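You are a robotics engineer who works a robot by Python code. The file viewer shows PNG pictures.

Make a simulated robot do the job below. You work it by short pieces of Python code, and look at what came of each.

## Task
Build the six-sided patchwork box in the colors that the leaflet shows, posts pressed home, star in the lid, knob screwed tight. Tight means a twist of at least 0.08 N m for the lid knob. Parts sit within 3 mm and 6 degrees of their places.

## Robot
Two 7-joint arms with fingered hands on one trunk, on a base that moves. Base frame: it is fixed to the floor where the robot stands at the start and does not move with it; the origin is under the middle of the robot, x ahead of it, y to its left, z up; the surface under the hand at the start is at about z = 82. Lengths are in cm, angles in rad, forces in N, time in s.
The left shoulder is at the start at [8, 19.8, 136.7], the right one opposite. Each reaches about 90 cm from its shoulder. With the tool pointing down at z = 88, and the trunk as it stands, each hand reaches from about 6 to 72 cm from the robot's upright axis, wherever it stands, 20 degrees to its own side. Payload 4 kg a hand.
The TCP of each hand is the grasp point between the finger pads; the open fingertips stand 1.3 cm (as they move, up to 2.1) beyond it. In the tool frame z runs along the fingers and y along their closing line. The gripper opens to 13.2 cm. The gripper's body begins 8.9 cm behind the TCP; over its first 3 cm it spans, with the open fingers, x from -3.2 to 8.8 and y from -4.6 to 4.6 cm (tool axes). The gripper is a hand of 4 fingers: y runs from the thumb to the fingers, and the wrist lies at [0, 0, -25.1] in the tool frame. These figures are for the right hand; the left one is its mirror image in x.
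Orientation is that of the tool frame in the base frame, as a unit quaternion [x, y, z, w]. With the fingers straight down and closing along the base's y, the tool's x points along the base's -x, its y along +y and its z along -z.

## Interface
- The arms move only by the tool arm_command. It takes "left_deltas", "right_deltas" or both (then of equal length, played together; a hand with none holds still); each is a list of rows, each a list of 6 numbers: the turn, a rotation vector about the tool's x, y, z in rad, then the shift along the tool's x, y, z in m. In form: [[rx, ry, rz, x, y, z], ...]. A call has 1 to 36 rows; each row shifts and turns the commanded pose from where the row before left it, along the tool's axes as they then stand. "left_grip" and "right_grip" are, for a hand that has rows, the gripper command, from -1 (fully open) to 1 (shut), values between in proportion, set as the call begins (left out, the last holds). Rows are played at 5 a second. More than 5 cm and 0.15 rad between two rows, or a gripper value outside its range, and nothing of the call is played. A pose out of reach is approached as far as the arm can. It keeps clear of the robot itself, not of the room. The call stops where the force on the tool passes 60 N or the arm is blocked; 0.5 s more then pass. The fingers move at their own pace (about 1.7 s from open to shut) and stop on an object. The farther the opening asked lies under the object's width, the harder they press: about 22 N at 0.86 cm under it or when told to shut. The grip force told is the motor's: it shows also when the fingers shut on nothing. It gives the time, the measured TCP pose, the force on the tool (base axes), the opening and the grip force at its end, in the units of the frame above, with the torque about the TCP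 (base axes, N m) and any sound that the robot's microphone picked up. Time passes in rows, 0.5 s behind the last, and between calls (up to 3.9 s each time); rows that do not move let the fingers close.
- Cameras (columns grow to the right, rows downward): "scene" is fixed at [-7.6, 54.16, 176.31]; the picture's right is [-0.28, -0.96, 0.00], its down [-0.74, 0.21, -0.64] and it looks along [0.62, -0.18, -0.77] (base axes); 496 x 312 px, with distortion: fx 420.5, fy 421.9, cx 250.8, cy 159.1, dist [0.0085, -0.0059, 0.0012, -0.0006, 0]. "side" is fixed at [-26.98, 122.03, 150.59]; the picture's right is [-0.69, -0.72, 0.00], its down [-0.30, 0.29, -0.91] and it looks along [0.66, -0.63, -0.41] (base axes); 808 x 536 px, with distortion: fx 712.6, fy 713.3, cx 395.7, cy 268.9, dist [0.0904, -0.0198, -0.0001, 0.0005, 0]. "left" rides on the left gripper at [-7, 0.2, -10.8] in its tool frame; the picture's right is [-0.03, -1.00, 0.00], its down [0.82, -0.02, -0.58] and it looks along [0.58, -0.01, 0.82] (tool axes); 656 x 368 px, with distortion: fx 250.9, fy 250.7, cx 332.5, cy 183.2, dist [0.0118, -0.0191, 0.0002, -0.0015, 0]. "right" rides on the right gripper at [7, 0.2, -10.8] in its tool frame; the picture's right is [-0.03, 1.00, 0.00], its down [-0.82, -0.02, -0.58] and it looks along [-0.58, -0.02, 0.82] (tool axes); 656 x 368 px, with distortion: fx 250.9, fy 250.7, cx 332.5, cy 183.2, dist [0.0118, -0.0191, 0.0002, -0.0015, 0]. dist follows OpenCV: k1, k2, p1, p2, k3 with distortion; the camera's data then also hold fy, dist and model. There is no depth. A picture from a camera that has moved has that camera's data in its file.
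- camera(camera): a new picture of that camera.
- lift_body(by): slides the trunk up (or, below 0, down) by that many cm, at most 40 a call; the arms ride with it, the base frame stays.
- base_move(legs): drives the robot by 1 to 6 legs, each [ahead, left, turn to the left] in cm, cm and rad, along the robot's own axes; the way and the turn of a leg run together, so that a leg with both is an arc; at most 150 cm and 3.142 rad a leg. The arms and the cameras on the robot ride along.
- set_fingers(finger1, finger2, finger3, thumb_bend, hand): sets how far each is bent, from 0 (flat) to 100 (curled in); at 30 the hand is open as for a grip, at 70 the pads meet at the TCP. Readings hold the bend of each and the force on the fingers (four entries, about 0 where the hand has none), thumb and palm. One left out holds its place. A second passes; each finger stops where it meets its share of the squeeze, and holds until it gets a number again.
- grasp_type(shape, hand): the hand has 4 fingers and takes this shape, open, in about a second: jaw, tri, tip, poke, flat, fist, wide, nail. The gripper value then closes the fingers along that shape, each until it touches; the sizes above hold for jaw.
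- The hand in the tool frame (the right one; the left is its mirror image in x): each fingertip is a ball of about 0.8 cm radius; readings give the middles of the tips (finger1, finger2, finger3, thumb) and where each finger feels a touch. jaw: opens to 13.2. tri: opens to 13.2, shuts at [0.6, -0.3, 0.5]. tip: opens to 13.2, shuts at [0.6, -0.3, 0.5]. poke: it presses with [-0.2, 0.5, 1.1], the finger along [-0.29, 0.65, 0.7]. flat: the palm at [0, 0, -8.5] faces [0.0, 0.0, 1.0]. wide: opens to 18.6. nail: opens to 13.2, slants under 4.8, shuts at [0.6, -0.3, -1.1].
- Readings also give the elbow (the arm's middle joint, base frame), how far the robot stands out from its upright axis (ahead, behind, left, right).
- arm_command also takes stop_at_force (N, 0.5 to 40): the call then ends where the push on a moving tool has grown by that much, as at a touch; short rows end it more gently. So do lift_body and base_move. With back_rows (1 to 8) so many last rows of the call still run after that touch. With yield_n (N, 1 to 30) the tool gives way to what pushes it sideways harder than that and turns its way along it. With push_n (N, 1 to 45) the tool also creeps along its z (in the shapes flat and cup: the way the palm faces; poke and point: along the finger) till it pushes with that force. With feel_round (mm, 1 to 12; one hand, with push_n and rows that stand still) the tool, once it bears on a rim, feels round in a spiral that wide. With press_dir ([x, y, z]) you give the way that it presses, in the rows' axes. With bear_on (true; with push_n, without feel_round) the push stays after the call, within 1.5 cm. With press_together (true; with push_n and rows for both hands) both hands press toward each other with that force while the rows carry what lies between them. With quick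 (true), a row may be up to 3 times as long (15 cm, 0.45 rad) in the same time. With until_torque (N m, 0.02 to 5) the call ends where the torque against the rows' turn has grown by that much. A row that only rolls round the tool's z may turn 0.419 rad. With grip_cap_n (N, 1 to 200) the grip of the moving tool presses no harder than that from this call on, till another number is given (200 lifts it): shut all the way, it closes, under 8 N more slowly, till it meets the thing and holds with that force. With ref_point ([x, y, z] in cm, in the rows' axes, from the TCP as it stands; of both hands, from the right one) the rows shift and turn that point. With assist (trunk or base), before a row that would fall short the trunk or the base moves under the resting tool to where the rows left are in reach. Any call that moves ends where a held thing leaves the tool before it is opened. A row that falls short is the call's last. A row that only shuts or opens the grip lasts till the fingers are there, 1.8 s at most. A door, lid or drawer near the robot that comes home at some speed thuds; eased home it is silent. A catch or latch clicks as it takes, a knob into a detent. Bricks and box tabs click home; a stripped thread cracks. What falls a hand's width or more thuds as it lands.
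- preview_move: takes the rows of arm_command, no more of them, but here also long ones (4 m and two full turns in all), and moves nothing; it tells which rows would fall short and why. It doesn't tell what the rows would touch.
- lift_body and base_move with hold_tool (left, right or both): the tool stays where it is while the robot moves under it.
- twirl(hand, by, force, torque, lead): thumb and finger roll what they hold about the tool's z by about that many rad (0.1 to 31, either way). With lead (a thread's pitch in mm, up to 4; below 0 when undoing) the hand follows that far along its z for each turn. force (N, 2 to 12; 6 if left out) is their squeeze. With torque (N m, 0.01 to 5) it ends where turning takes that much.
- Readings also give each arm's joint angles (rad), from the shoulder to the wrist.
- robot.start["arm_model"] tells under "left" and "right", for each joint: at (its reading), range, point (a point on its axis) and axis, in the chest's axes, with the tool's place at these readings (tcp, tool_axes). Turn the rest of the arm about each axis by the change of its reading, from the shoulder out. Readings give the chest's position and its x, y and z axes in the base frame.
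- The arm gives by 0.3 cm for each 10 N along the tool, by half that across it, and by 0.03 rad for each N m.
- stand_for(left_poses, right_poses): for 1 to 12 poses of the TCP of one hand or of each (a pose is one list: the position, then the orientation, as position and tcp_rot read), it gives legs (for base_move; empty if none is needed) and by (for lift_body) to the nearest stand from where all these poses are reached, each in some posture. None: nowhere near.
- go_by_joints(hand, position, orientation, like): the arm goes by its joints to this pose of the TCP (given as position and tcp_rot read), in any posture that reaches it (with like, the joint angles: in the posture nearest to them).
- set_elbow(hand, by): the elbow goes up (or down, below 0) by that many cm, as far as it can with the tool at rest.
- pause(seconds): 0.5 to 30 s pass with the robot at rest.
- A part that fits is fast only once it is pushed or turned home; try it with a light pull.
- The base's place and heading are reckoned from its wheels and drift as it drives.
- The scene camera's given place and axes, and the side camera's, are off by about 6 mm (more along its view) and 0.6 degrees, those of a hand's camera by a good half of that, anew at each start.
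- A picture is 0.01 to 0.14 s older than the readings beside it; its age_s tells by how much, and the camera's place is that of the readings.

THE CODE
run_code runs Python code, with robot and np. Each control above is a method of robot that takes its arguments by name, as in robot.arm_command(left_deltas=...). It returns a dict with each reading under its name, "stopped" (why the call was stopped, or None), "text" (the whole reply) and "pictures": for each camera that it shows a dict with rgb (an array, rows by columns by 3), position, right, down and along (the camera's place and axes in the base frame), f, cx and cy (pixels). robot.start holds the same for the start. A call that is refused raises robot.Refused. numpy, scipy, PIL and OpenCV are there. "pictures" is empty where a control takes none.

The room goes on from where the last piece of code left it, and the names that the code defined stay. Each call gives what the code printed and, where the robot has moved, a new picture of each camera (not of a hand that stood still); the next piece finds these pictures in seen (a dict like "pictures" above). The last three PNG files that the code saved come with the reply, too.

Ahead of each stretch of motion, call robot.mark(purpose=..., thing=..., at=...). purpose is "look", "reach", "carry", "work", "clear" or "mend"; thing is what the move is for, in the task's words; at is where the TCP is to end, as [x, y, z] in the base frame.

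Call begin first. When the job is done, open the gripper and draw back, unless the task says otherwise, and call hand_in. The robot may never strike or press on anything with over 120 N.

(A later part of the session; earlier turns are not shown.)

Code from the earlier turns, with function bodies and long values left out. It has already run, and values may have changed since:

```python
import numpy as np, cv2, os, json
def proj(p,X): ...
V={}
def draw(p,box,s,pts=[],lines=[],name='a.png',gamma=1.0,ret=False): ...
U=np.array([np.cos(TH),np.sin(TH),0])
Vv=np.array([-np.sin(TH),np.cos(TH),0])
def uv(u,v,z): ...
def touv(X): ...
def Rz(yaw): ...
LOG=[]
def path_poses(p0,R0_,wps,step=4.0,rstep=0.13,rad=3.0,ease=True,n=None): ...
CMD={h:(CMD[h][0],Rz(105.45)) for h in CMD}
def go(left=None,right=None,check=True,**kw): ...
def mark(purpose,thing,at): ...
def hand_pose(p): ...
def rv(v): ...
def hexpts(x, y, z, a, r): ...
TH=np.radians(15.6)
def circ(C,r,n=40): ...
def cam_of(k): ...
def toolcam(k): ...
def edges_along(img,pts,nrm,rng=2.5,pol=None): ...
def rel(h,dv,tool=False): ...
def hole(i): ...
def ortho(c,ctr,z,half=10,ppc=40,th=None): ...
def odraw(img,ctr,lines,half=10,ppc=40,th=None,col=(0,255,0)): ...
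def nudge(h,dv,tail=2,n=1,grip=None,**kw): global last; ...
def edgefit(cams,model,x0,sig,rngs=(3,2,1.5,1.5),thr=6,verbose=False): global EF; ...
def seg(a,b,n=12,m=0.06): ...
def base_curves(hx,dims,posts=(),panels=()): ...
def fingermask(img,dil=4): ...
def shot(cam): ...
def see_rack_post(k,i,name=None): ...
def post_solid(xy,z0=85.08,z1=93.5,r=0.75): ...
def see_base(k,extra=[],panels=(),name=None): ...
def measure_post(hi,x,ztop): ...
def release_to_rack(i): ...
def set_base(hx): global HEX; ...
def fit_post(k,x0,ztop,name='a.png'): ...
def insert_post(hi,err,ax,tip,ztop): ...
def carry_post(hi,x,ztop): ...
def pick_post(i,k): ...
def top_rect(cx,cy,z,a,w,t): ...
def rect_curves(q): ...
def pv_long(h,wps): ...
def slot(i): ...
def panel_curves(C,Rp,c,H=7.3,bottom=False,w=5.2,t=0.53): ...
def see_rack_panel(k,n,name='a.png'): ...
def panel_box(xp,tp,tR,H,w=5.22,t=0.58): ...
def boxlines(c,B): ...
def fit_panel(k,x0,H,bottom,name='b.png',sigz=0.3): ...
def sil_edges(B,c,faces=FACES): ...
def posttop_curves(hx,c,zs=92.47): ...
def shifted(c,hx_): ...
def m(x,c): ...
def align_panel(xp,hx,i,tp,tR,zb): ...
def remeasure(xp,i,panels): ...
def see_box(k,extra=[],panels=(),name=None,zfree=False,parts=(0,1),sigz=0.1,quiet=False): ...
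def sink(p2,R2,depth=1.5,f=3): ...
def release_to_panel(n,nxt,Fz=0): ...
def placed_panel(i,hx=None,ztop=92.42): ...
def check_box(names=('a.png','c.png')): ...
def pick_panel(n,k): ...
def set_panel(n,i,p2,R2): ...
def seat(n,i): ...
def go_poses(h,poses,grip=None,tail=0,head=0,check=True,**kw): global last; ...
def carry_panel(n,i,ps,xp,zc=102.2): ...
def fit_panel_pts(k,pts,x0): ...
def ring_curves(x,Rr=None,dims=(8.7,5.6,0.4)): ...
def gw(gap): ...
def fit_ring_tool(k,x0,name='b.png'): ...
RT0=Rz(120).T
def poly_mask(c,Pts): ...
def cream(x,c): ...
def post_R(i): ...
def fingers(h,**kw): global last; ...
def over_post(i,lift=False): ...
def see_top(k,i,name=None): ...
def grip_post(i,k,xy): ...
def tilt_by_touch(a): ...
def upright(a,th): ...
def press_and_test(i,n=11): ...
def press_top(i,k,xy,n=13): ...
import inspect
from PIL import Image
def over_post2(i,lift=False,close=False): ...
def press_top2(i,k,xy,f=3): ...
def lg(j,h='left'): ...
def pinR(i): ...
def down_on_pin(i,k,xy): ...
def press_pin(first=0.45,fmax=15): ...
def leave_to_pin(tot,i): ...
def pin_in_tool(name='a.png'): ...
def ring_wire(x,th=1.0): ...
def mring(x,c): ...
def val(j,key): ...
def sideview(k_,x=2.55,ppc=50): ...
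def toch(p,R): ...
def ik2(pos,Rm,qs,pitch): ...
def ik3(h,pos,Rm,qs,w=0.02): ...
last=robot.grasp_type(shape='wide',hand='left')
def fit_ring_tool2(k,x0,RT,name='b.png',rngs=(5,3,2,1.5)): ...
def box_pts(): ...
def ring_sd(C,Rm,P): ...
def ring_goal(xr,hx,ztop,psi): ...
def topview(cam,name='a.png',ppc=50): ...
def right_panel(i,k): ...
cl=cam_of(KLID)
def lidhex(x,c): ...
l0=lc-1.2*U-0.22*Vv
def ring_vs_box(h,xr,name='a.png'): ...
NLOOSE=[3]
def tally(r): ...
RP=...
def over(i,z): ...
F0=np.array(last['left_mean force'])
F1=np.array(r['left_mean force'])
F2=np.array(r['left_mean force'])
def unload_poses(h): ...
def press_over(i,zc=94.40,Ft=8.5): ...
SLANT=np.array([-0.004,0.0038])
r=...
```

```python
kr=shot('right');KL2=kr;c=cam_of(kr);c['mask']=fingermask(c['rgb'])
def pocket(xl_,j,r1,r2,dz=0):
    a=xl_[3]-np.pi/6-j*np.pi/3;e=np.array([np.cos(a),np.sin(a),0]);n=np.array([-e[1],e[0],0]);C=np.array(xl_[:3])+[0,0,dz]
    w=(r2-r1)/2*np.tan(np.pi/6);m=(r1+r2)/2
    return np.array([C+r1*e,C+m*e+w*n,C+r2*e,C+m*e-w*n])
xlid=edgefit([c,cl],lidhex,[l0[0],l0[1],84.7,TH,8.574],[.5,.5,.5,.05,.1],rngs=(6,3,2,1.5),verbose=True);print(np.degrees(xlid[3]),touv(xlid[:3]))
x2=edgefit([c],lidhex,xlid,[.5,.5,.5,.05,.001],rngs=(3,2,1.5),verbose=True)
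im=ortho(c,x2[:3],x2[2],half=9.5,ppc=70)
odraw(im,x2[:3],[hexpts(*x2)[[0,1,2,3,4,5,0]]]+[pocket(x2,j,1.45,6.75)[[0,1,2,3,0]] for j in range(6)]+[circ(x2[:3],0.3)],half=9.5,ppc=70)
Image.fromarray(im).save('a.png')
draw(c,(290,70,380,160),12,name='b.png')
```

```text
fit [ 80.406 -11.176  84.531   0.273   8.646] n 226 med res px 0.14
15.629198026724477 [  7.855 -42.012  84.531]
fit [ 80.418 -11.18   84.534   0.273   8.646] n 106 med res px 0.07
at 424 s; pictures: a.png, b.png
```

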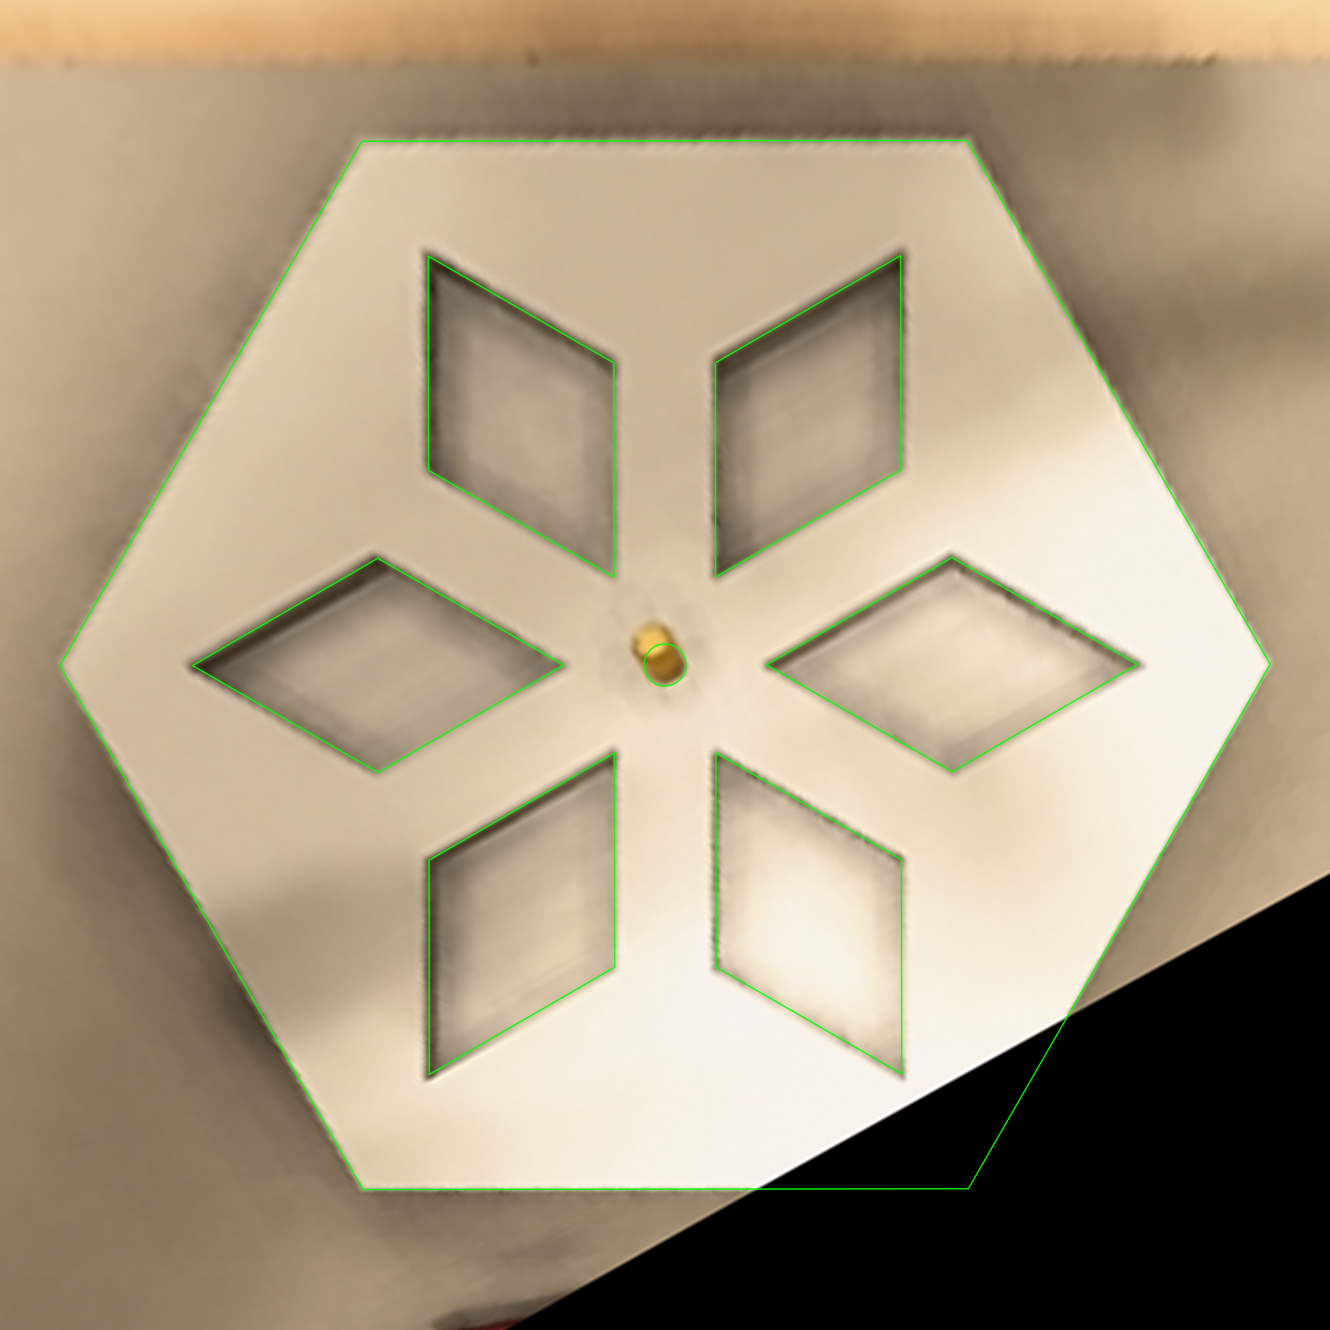

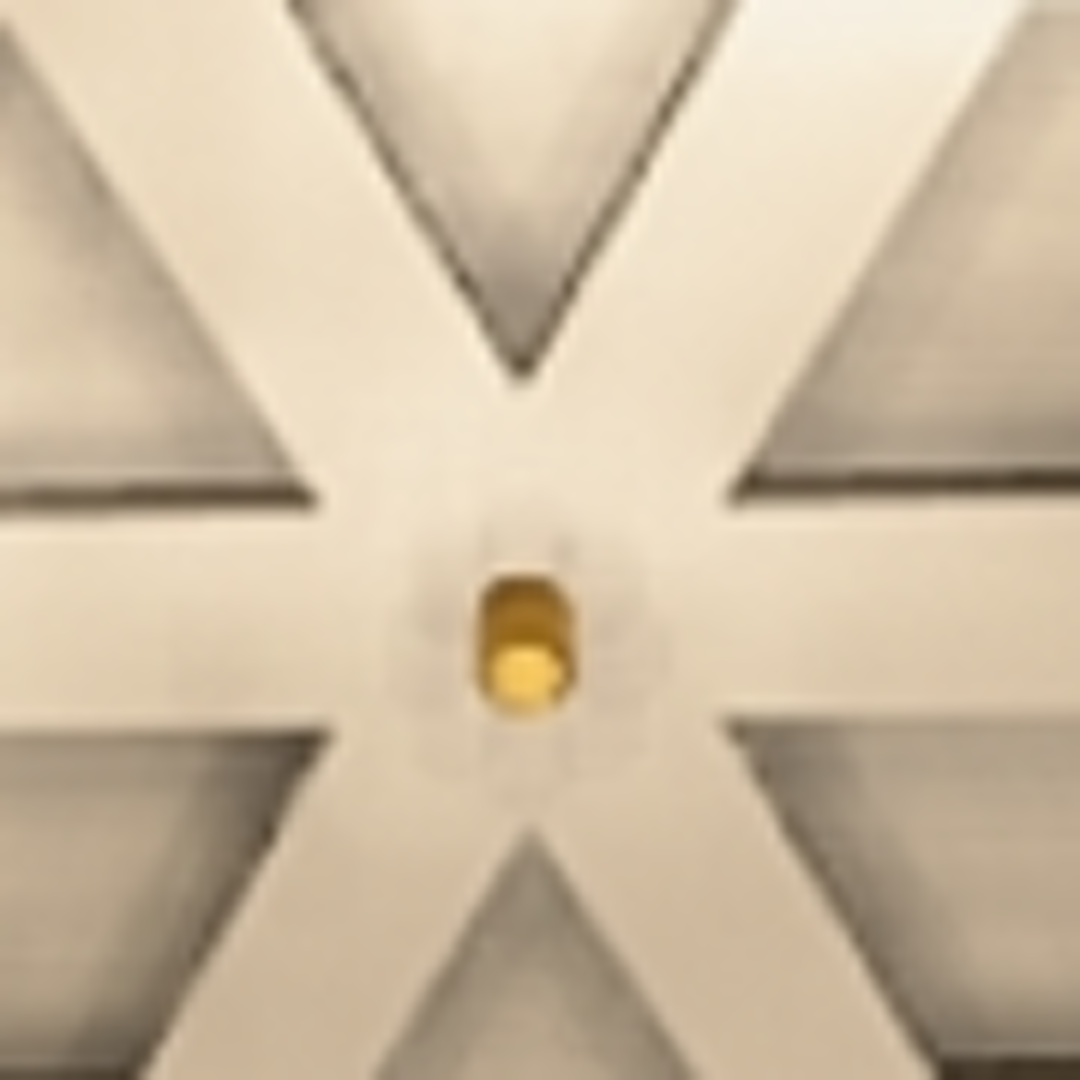

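```python
D0=[(62.2,-3.9),(69.3,-11),(66,-20),(59.5,40.7),(42,51.4),(57.8,67.2)]
hk=[k_ for k_ in V if k_[0] in 'LR' and k_[1:].isdigit() and int(k_[1:])>20]
def redmask(img):
    f=img.astype(np.float32);return (f[...,0]>1.9*f[...,1])&(f[...,0]>1.7*f[...,2])&(f[...,0]>50)
best={}
for k_ in hk:
    try:c_=cam_of(k_)
    except Exception: continue
    for j,d in enumerate(D0):
        X=np.r_[d,84.0];v=X-c_['position'];ds=np.linalg.norm(v)
        if v@np.array(c_['along'])<0.6*ds or ds>42: continue
        im=ortho(c_,X,84.0,half=4,ppc=10);a=redmask(im).sum()/100
        if a>5: best.setdefault(j,[]).append((ds/max(-v[2]/ds,0.1),k_,a))
ims=[]
for j in range(6):
    b=sorted(best.get(j,[]))[:6];print(j,[(round(x[0]),x[1],round(x[2],1)) for x in b])
    row=[ortho(cam_of(x[1]),np.r_[D0[j],84],84.0,half=4,ppc=28) for x in b];row+=[np.zeros_like(row[0])]*(6-len(row));ims.append(np.hstack(row))
Image.fromarray(np.vstack(ims)).save('a.png')
```

```text
0 [(36, 'R128', np.float64(7.2)), (36, 'R106', np.float64(7.2)), (36, 'R116', np.float64(7.2)), (36, 'R111', np.float64(7.2)), (36, 'R162', np.float64(7.4)), (36, 'R142', np.float64(7.3))]
1 [(37, 'R214', np.float64(5.7))]
2 [(29, 'R214', np.float64(8.2))]
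3 [(23, 'L135', np.float64(7.1)), (24, 'L119', np.float64(5.3)), (25, 'L125', np.float64(7.9)), (27, 'L126', np.float64(7.6)), (29, 'L152', np.float64(6.2)), (30, 'L132', np.float64(7.0))]
4 [(32, 'L210', np.float64(7.1)), (34, 'L185', np.float64(8.2)), (35, 'L179', np.float64(8.2)), (35, 'L171', np.float64(8.2)), (36, 'L140', np.float64(34.8)), (36, 'L137', np.float64(24.2))]
5 [(18, 'L117', np.float64(5.9)), (18, 'L118', np.float64(5.9)), (19, 'L113', np.float64(6.7)), (19, 'L112', np.float64(6.7)), (20, 'L124', np.float64(5.8)), (20, 'L123', np.float64(5.6))]
at 424 s; pictures: a.png
```

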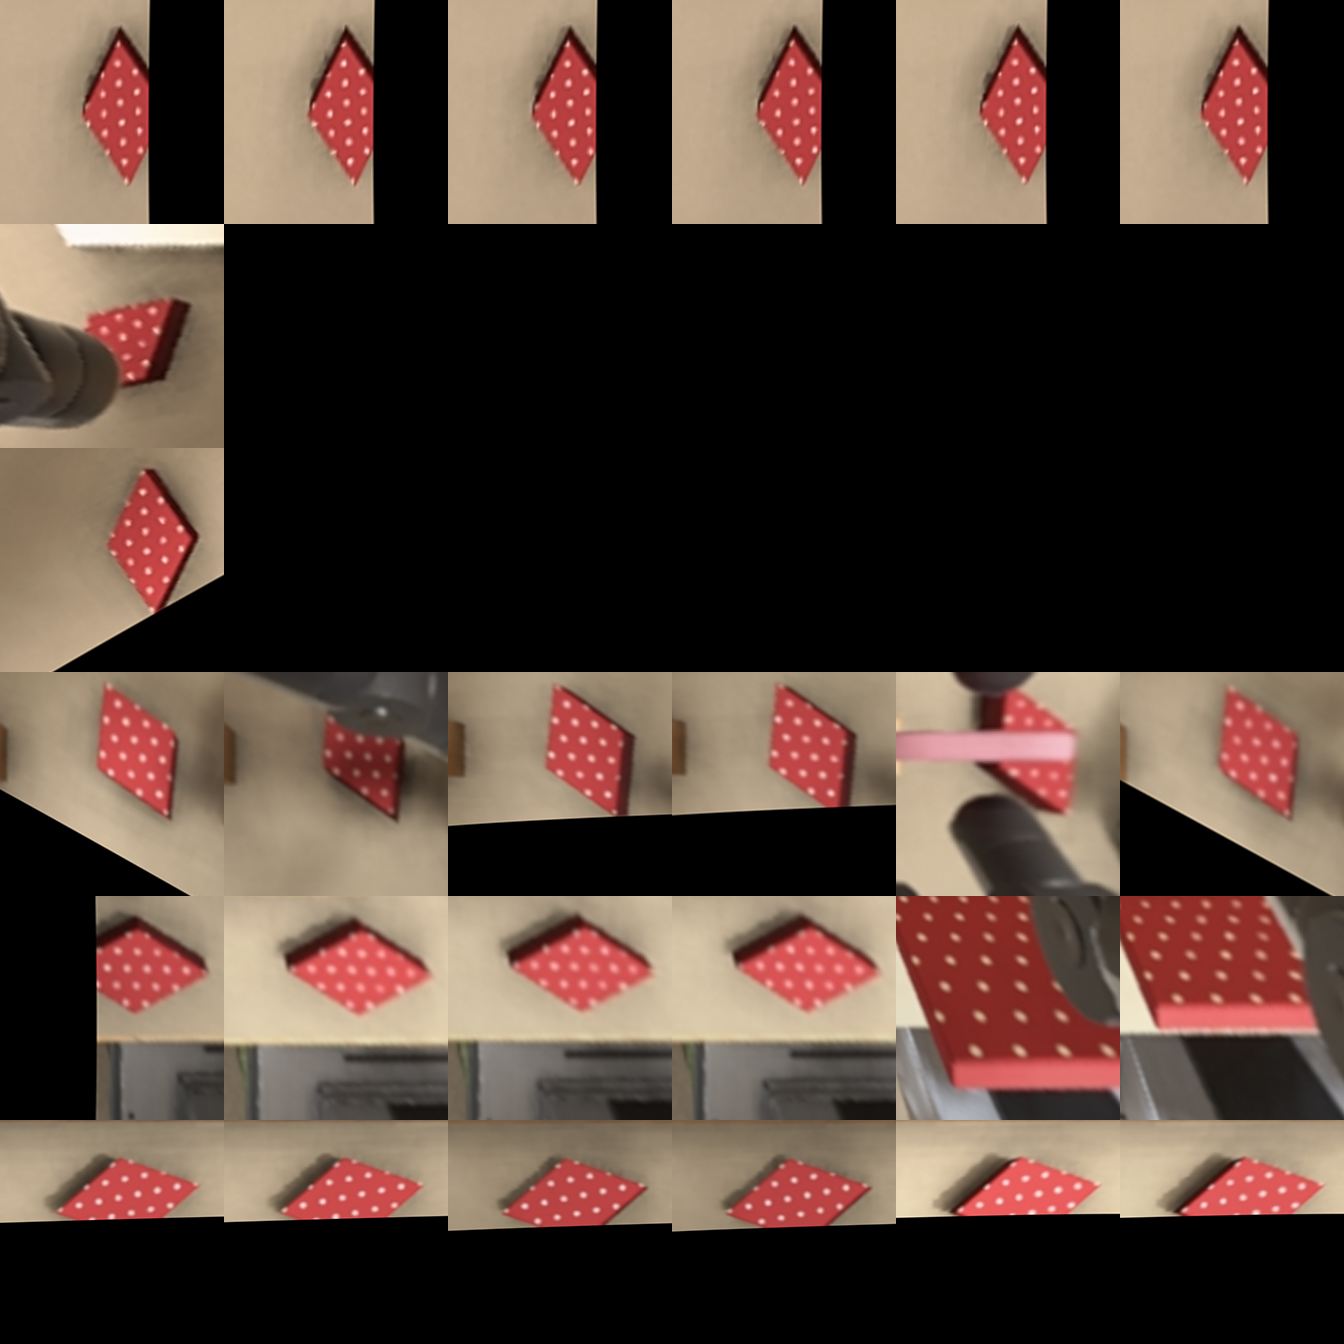

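```python
def rhomb(C,a,L=5.15):
    e=np.array([np.cos(a),np.sin(a),0]);n=np.array([-e[1],e[0],0]);C=np.array(C,float);w=L/2*np.tan(np.pi/6)
    return np.array([C+L/2*e,C+w*n,C-L/2*e,C-w*n])
def mdia(x,c):
    q=rhomb(x[:3],x[3],x[4]);return [seg(q[i],q[(i+1)%4],14,0.1) for i in range(4)]
ini=[(0.04,-0.43,3),(-0.41,-0.25,-47),(0.66,-1.3,3),(1.2,-0.93,24),(1.34,-0.87,89),(1.2,-0.54,101)]
DV={0:['R128','R214'],1:['R214'],2:['R214'],3:['L135','L125','L126'],4:['L210','L185'],5:['L117','L124','L113']}
DIA=[];ims=[]
for j in range(6):
    C=np.r_[D0[j],84.0]+ini[j][0]*U+ini[j][1]*Vv;cs=[cam_of(k_) for k_ in DV[j]]
    for c_ in cs:c_['mask']=fingermask(c_['rgb'])
    x=edgefit(cs,mdia,[*C,TH+np.radians(ini[j][2]),5.15],[.3,.3,.02,.1,.1],rngs=(2,1.5,1.5));DIA.append(x)
    print(j,x[:3],'uv',touv(x[:3])[:2],'ang %.1f L %.2f'%(np.degrees(x[3]),x[4]),EF['n'],'%.2f'%EF['med'])
    ims.append(odraw(ortho(cs[0],x[:3],84,half=3.5,ppc=35),x[:3],[rhomb(x[:3],x[3],x[4])[[0,1,2,3,0]]],half=3.5,ppc=35))
Image.fromarray(np.hstack(ims)).save('a.png')
cp=np.array(last['chest position']);cA=np.array(last['chest axes']).T
for h in('left','right'):
    q0=np.array(last[h+'_joint angles'])
    for u_,v_ in[(-3,-15),(1,-17),(-3,-19),(1,-21),(-3,-23),(3,-17),(3,-21),(5,-19),(11.5,1.5),(7,39.5)]:
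        q,e=ik3(h,uv(u_,v_,85.3),Rz(150),q0);print(h,(u_,v_),'%.1f'%e,np.round(q,2))
```

```text
0 [62.315 -4.318 84.093] uv [ -7.725 -30.542] ang 19.6 L 5.21 86 0.15
1 [ 69.019 -11.306  84.   ] uv [ -3.147 -39.075] ang -32.7 L 5.17 36 0.17
2 [ 66.979 -21.105  84.   ] uv [ -7.748 -47.965] ang 19.4 L 5.21 55 0.14
3 [60.904 40.236 83.933] uv [ 2.897 12.75 ] ang 40.2 L 5.30 163 0.28
4 [43.456 50.926 83.998] uv [-11.033  27.739] ang 104.3 L 5.28 97 0.33
5 [59.051 66.979 84.35 ] uv [ 8.304 39.007] ang 116.7 L 5.18 112 0.32
left (-3, -15) 0.0 [-0.8   0.5   0.41  0.62  2.56  1.85 -0.58]
left (1, -17) 0.0 [-0.77  0.9   0.05  0.41  2.66  1.63 -0.51]
left (-3, -19) 0.0 [-0.85  0.74  0.21  0.49  2.62  1.72 -0.47]
left (1, -21) 1.6 [-0.82  1.15 -0.21  0.33  2.72  1.46 -0.39]
left (-3, -23) 0.8 [-0.89  1.14 -0.21  0.33  2.72  1.48 -0.33]
left (3, -17) 0.5 [-0.75  1.14 -0.21  0.33  2.71  1.48 -0.47]
left (3, -21) 2.6 [-0.8   1.15 -0.21  0.33  2.73  1.44 -0.41]
left (5, -19) 2.6 [-0.75  1.15 -0.21  0.33  2.73  1.44 -0.46]
left (11.5, 1.5) 0.0 [-0.4   0.71  0.25  0.49  2.61  1.73 -0.92]
left (7, 39.5) 0.0 [ 0.32  0.24  0.66  0.68  2.52  1.93 -1.74]
right (-3, -15) 0.0 [-0.02 -0.22  0.67  1.33  2.34  2.23  0.02]
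right (1, -17) 0.0 [ 0.03 -0.07  0.63  1.19  2.37  2.18  0.  ]
right (-3, -19) 0.0 [ 0.08 -0.22  0.68  1.32  2.34  2.23 -0.08]
right (1, -21) 0.0 [ 0.12 -0.06  0.64  1.17  2.38  2.17 -0.09]
right (-3, -23) 0.0 [ 0.19 -0.2   0.68  1.3   2.35  2.22 -0.18]
right (3, -17) 0.0 [0.02 0.01 0.61 1.11 2.39 2.15 0.02]
right (3, -21) 0.0 [ 0.12  0.02  0.61  1.09  2.4   2.14 -0.07]
right (5, -19) 0.0 [0.07 0.1  0.58 1.03 2.42 2.11 0.  ]
right (11.5, 1.5) 0.0 [-0.32  0.59  0.27  0.66  2.55  1.85  0.53]
right (7, 39.5) 10.5 [-0.86  1.18 -0.21  0.33  2.78  1.3   1.29]
at 424 s; pictures: a.png
```

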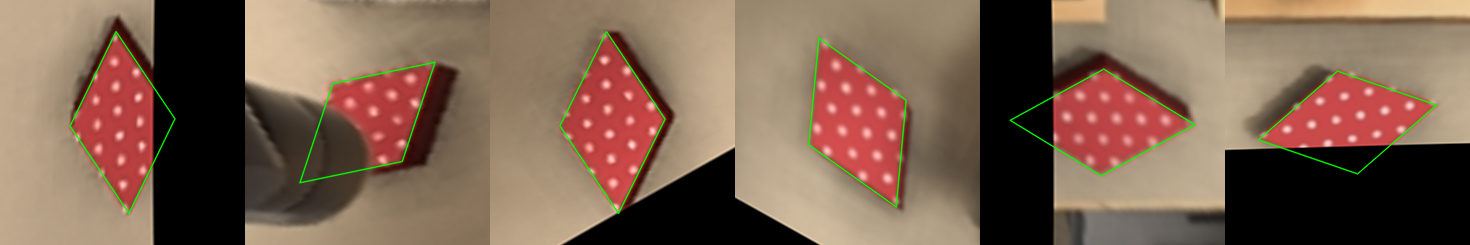

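```python
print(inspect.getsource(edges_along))
LD=[8.6,1.41,6.76]
def lid_curves(C,Rm,c,dims=None,skip=()):
    R_,r1,r2=dims or LD;out=[];q=hexpts(0,0,0,0,R_)
    W=lambda o:C+o@Rm.T
    for i in range(6): out.append((W(seg(q[i],q[(i+1)%6],20)),None))
    for j in range(6):
        if j in skip: continue
        P=pocket([0,0,0,0],j,r1,r2);pc=proj(c,W(P.mean(0)[None]))[0]
        for i in range(4):
            L=W(seg(P[i],P[(i+1)%4],8,0.12));a,b=proj(c,L[[0,-1]]);t=b-a;n=np.array([t[1],-t[0]])
            out.append((L,1 if n@((a+b)/2-pc)>0 else -1))
    return out
c=cam_of(KL2);c['mask']=fingermask(c['rgb'])
m=lambda x,c:lid_curves(x[:3],rv([0,0,x[3]]),c,(8.6,x[4],x[5]))
x=edgefit([c],m,[*x2[:4],1.41,6.76],[.3,.3,.3,.03,.1,.1],rngs=(2,1.5,1.5),thr=4,verbose=True);LD[1:]=x[4:6];xlid=x[:4]
draw(c,(200,0,470,220),5,EF['pts'][0],name='a.png')
```

```text
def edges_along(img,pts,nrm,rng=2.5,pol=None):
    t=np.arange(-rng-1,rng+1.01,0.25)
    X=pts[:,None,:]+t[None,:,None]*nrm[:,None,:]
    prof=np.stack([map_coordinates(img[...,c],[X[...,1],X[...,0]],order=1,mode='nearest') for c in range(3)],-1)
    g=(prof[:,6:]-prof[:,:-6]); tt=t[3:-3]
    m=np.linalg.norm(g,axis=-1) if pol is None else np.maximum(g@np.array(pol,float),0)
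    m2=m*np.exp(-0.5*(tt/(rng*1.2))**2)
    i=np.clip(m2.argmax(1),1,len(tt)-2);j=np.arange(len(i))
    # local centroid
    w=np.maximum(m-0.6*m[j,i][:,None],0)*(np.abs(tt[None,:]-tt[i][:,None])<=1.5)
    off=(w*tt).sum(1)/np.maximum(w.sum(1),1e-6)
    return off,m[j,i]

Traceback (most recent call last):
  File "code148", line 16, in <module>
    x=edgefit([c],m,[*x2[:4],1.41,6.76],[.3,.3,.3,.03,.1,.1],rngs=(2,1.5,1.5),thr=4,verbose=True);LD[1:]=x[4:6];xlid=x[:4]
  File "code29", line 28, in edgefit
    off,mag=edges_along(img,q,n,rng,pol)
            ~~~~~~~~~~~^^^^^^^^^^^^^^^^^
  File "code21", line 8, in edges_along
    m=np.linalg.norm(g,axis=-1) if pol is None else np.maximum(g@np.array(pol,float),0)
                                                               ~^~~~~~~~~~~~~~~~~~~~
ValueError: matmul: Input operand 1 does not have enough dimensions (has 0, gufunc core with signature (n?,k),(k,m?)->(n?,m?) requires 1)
at 424 s; pictures: none, as the robot has not moved
```

```python
GREY=np.ones(3)/np.sqrt(3)
def lid_curves(C,Rm,c,dims=None,skip=()):
    R_,r1,r2=dims or LD;out=[];q=hexpts(0,0,0,0,R_)
    W=lambda o:C+o@Rm.T
    for i in range(6): out.append((W(seg(q[i],q[(i+1)%6],20)),None))
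    for j in range(6):
        if j in skip: continue
        P=pocket([0,0,0,0],j,r1,r2);pc=proj(c,W(P.mean(0)[None]))[0]
        for i in range(4):
            L=W(seg(P[i],P[(i+1)%4],8,0.12));a,b=proj(c,L[[0,-1]]);t=b-a;n=np.array([t[1],-t[0]])
            out.append((L,GREY if n@((a+b)/2-pc)>0 else -GREY))
    return out
x=edgefit([c],m,[*x2[:4],1.41,6.76],[.3,.3,.3,.03,.1,.1],rngs=(2,1.5,1.5),thr=4,verbose=True);LD[1:]=x[4:6];xlid=x[:4]
draw(c,(200,0,470,220),5,EF['pts'][0],name='a.png');print(hand_pose(V[KL2])[0],CMD['right'][0])
```

```text
fit [ 80.388 -11.206  84.625   0.273   1.346   6.84 ] n 298 med res px 0.08
[ 80.23  -11.496  91.426] [ 80.092 -11.674  91.   ]
at 424 s; pictures: a.png
```

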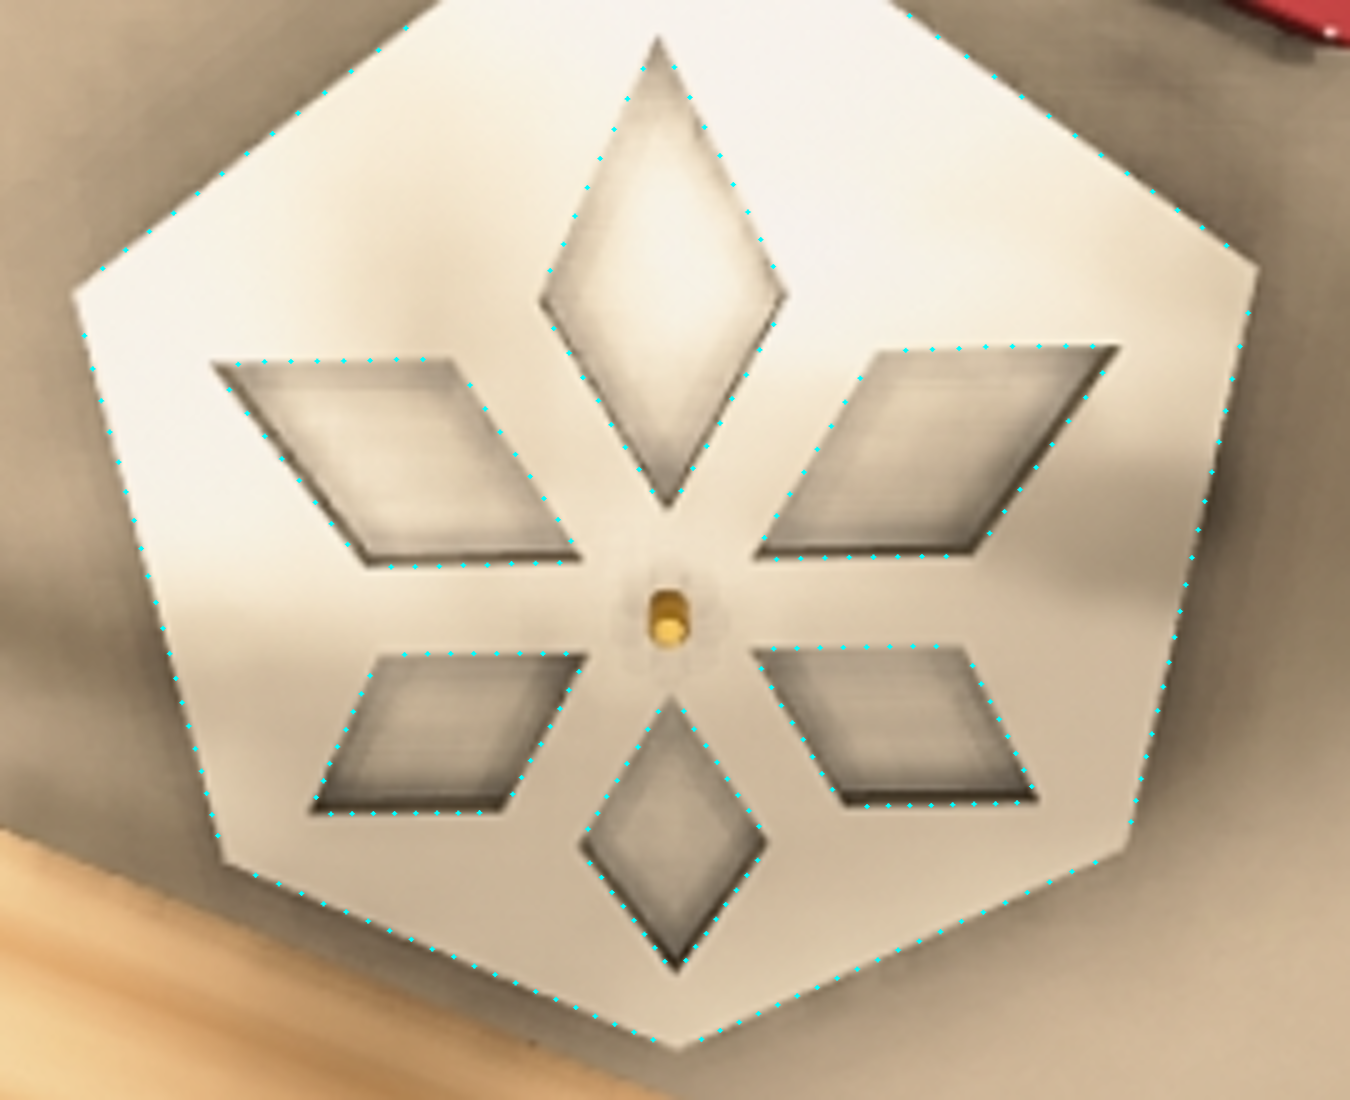

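```python
xbox=np.array([61.34,27.13])
mark("mend","ring",np.r_[xbox,92.95])
poses=unload_poses('left');p=poses[-1][0];poses+=[(np.r_[p[:2],96.2],RP),(np.r_[p[:2],96.8],RP)]
r=go_poses('left',poses);tally(r)
tp,tR=hand_pose(V[KL2]);pR,RR=CMD['right']
Rw_=Rz(np.degrees(xlid[3])+120);RRn=Rw_@tR.T@RR;gR_=pR+np.r_[xlid[:2],85.6]-tp
r=go(left=[(np.r_[xbox,96.8],Rz(195.2))],right=[(gR_,RRn)],lgrip=gw(16.6),rgrip=gw(16.4),step=0.9,tail=3,grip_cap_n=200);tally(r)
def lid_in_tool(k,x0,skip=(),name=None,rngs=(4,2,1.5),extra=None):
    c=toolcam(k);c['mask']=fingermask(c['rgb']) if extra is None else extra
    m=lambda x,c:lid_curves(x[:3],rv(x[3:6])@RT0,c,skip=skip)
    x=edgefit([c],m,x0,[.3,.3,.3,.03,.03,.03],rngs=rngs,thr=4)
    print('lid in tool',x[:3],np.degrees(x[3:]),'n',EF['n'],'med %.2f'%EF['med'])
    if name:draw(c,(100,0,560,300),3,EF['pts'][0],name=name)
    return x
kr=shot('right');xlt=lid_in_tool(kr,[0,0,1.0,0,0,0],name='a.png')
kl=shot('left');tp,tR=hand_pose(V[kl]);xl=fit_ring_tool2(kl,np.r_[tR.T@(np.r_[xbox,93.63]-tp),0,0,0],RT0)
```

```text
left rows 8 cmd [61.34 27.13 96.8 ] est-cmd [-0.135 -0.053 -0.068] yaw 195.33 tilt [-0.044 -0.287]
right rows 8 cmd [ 80.25  -11.384  85.174] est-cmd [0.204 0.207 0.457] yaw 135.74 tilt [ 0.036 -0.115]
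t=428.1 stopped=None
 left pos [61.18, 27.14, 96.74] F [0.1, 0.9, -1.3] T [0.0, 0.02, -0.03] gap 16.56 gf 0.1 ff [0.0, 0.0, 0.0, 0.0, 0.0, 0.1]
 right pos [80.47, -11.06, 85.66] F [0.0, 0.7, -0.5] T [0.01, 0.01, -0.03] gap 16.44 gf 0.0 ff [0.1, 0.0, 0.1, 0.0, 0.0, 0.0]
  left_mean force: [0.27, -0.38, 0.19]
  right_mean force: [0.02, 0.28, -0.17]
  left joints allow a turn about the tool's z of: [2.793, -3.665]
  right joints allow a turn about the tool's z of: [2.967, -2.967]
lid in tool [0.026 0.025 1.042] [-0.037 -0.128  0.183] n 288 med 0.09
ring in tool [ 0.232 -0.161  3.099] [-0.036 -0.7    0.003] n 292 med 0.22
at 428 s; pictures: scene, right, left, side, a.png, b.png
```

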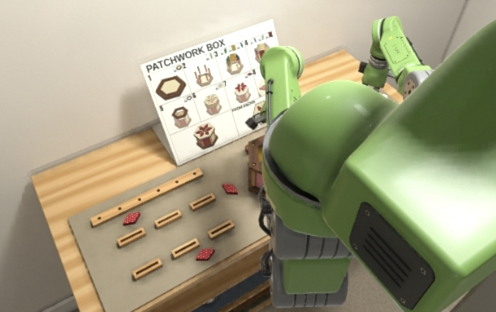

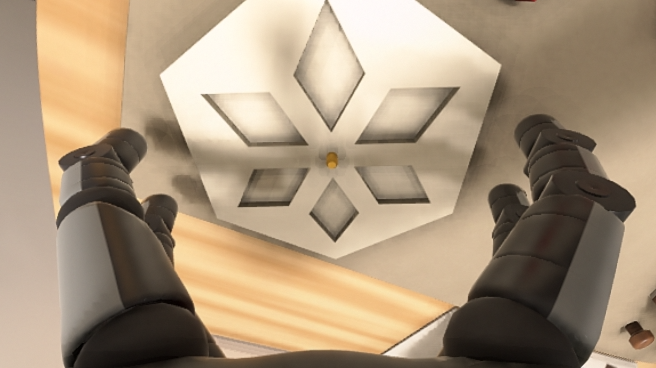

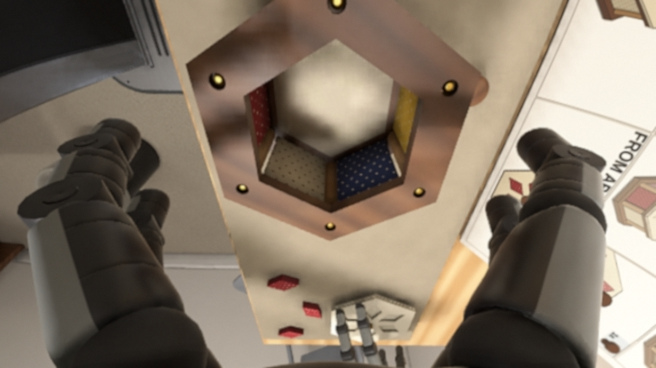

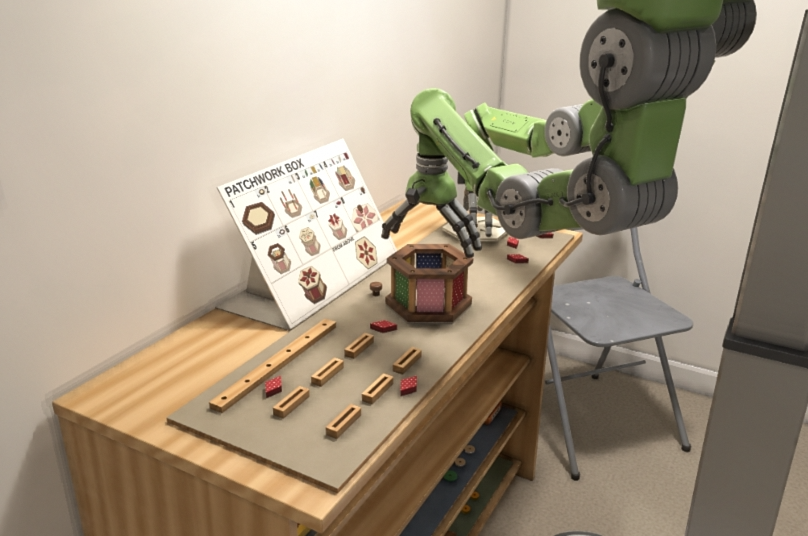

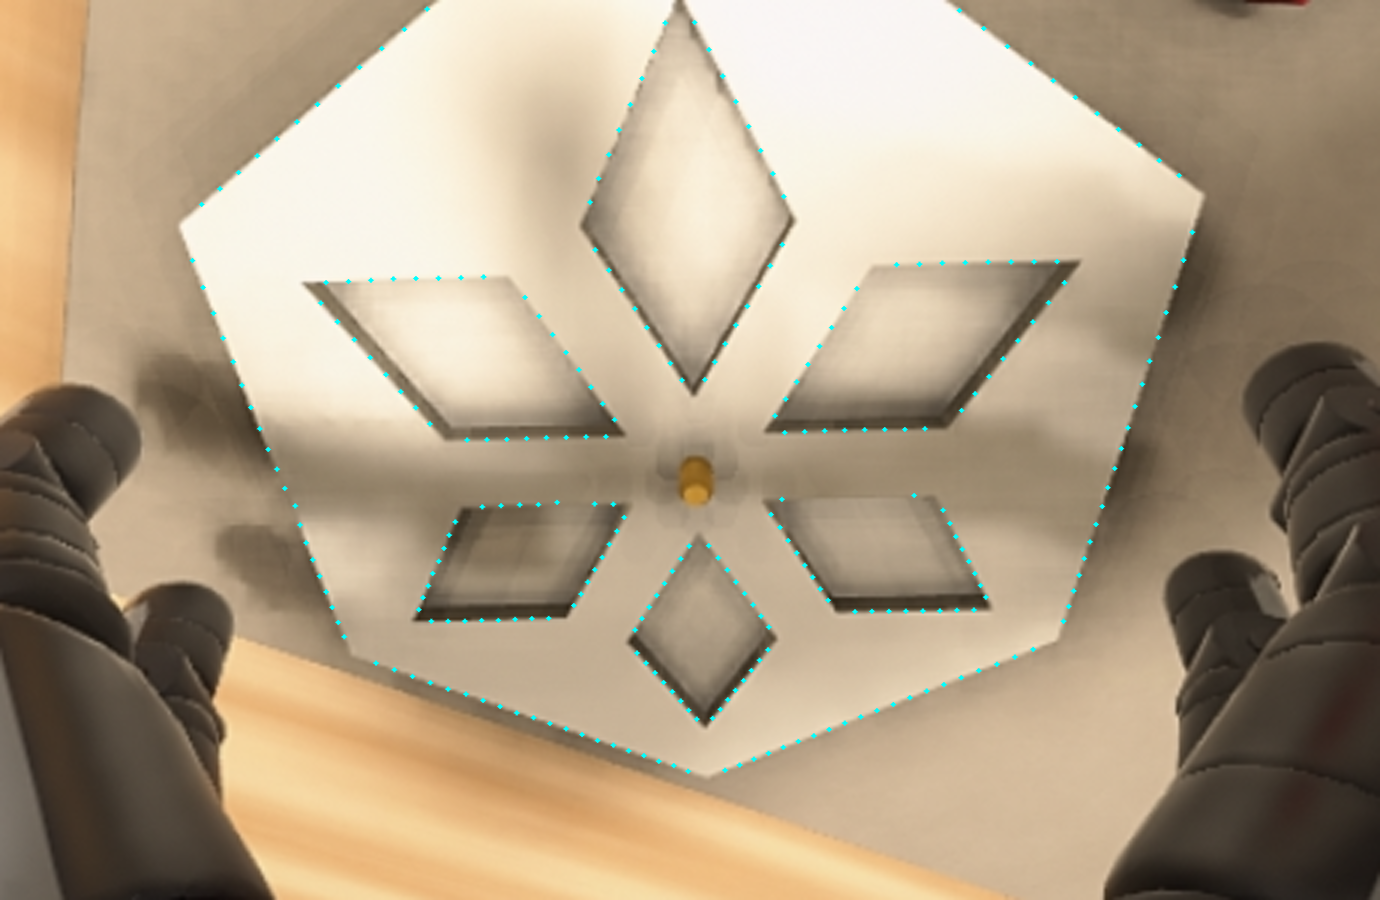

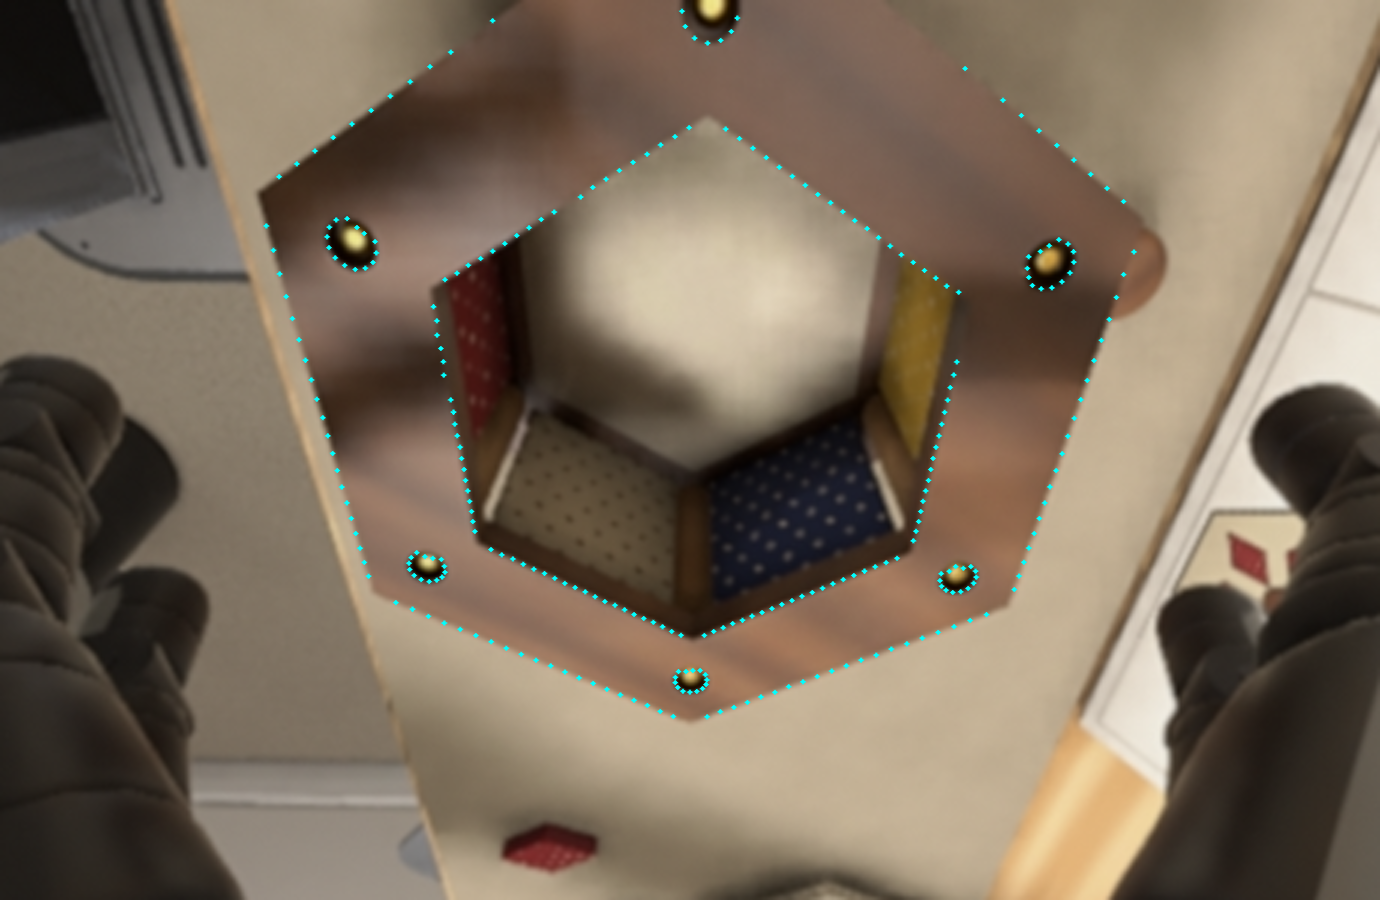

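```python
pL,RL=CMD['left'];RL2=RL@rv(0.6*xl[3:6]);gL=pL+RL@xl[:3]-RL2@[0,-0.04,-0.8]
pR,RR=CMD['right'];RR2=RR@rv(xlt[3:6]*[0,0,1]);gR=pR+RR@xlt[:3]-RR2@[0,0,-0.56]
mark("reach","lid",gR)
r=go(left=[(gL,RL2)],right=[(gR,RR2)],lgrip=gw(15.9),rgrip=gw(15.9),step=0.9,tail=2,quiet=True);tally(r);lg(len(LOG)-1);lg(len(LOG)-1,'right')
kl=shot('left');xl=fit_ring_tool2(kl,[0,-0.04,-0.8,0,0,0],RT0,name=None)
kr=shot('right');xlt=lid_in_tool(kr,[0,0,-0.56,0,0,0])
```

```text
223 time_s: 429.8 | position: [61.3, 26.73, 92.88] | contact_force: [-0.4, 0.1, 0.0] | mean force: [0.12, 0.77, -0.28] | torque: [-0.02, -0.01, -0.02] | bend: [18.0, 18.0, 18.0, 13.0] | finger forces: [0.0, 0.1, 0.0, 0.1, 0.0, 0.1]
223 time_s: 429.8 | position: [80.47, -11.25, 83.99] | contact_force: [0.1, 0.1, -0.1] | mean force: [0.09, 0.32, 0.27] | torque: [0.02, 0.0, 0.0] | bend: [17.0, 17.0, 17.0, 12.0] | finger forces: [0.0, 0.0, 0.1, 0.0, 0.0, 0.1]
ring in tool [-0.022 -0.171 -0.766] [-0.183 -0.184  0.045] n 281 med 0.24
lid in tool [-0.048 -0.048 -0.606] [ 0.004 -0.02  -0.551] n 282 med 0.11
at 430 s; pictures: scene, right, left, side
```

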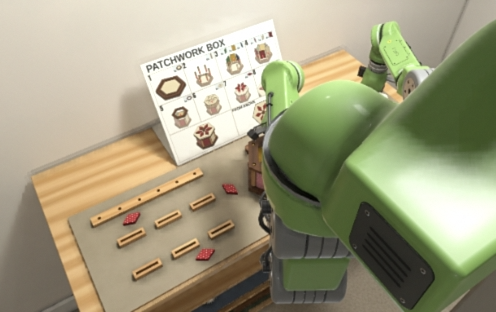

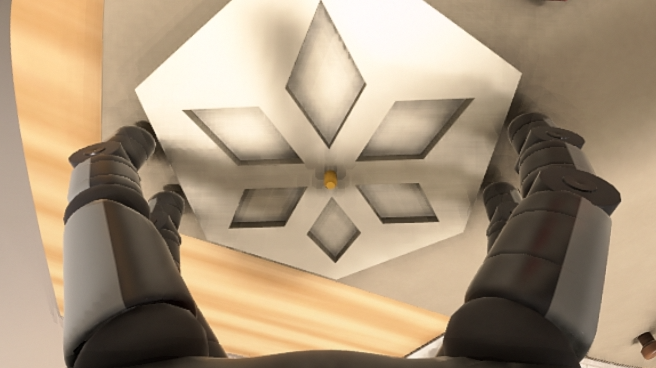

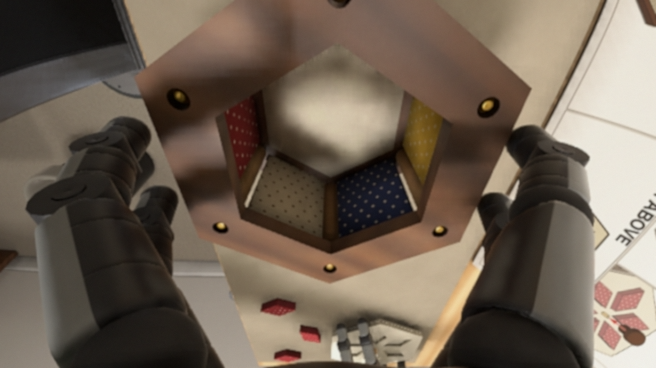

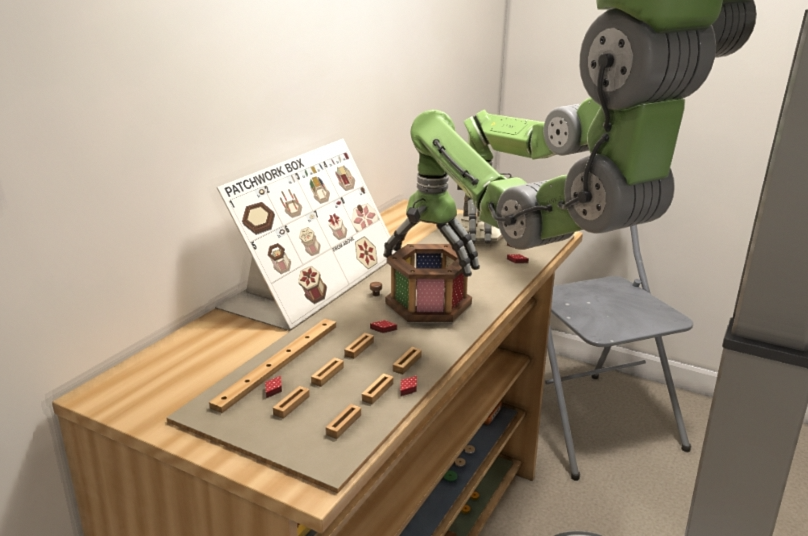

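```python
r=go(left=[rel('left',[0,-0.1,0],tool=True)],right=[rel('right',[0,-0.03,0],tool=True)],n=1,tail=4,lgrip=gw(13),rgrip=gw(13),grip_cap_n=10,quiet=True);tally(r);lg(len(LOG)-1);lg(len(LOG)-1,'right')
kl=shot('left');xl=fit_ring_tool2(kl,xl,RT0,name=None)
kr=shot('right');xlt=lid_in_tool(kr,xlt)
```

```text
224 time_s: 431.0 | position: [61.46, 26.86, 92.94] | contact_force: [-2.2, 1.0, 1.0] | mean force: [-0.26, 0.04, 1.96] | torque: [0.03, -0.03, -0.03] | bend: [25.0, 24.0, 23.0, 20.0] | finger forces: [9.7, 8.4, 8.2, 0.1, 8.9, 0.0] | touch: [[-1.77, 7.37, -0.58], [1.8, 7.44, -0.52], [1.81, -7.48, -0.59], [-1.92, -7.46, -0.53]]
224 time_s: 431.0 | position: [80.43, -11.25, 84.02] | contact_force: [-0.6, 1.0, 0.2] | mean force: [-0.44, 0.3, 0.85] | torque: [0.04, 0.02, -0.01] | bend: [25.0, 24.0, 24.0, 18.0] | finger forces: [9.3, 7.7, 8.9, 0.0, 7.6, 0.1] | touch: [[1.78, 7.39, -0.36], [-1.86, 7.4, -0.37], [-1.8, -7.46, -0.39], [1.78, -7.43, -0.41]]
ring in tool [-0.033 -0.11  -0.745] [-0.242 -0.214  0.014] n 268 med 0.25
lid in tool [-0.048 -0.085 -0.567] [ 0.089  0.013 -0.599] n 270 med 0.11
at 431 s; pictures: scene, right, left, side
```

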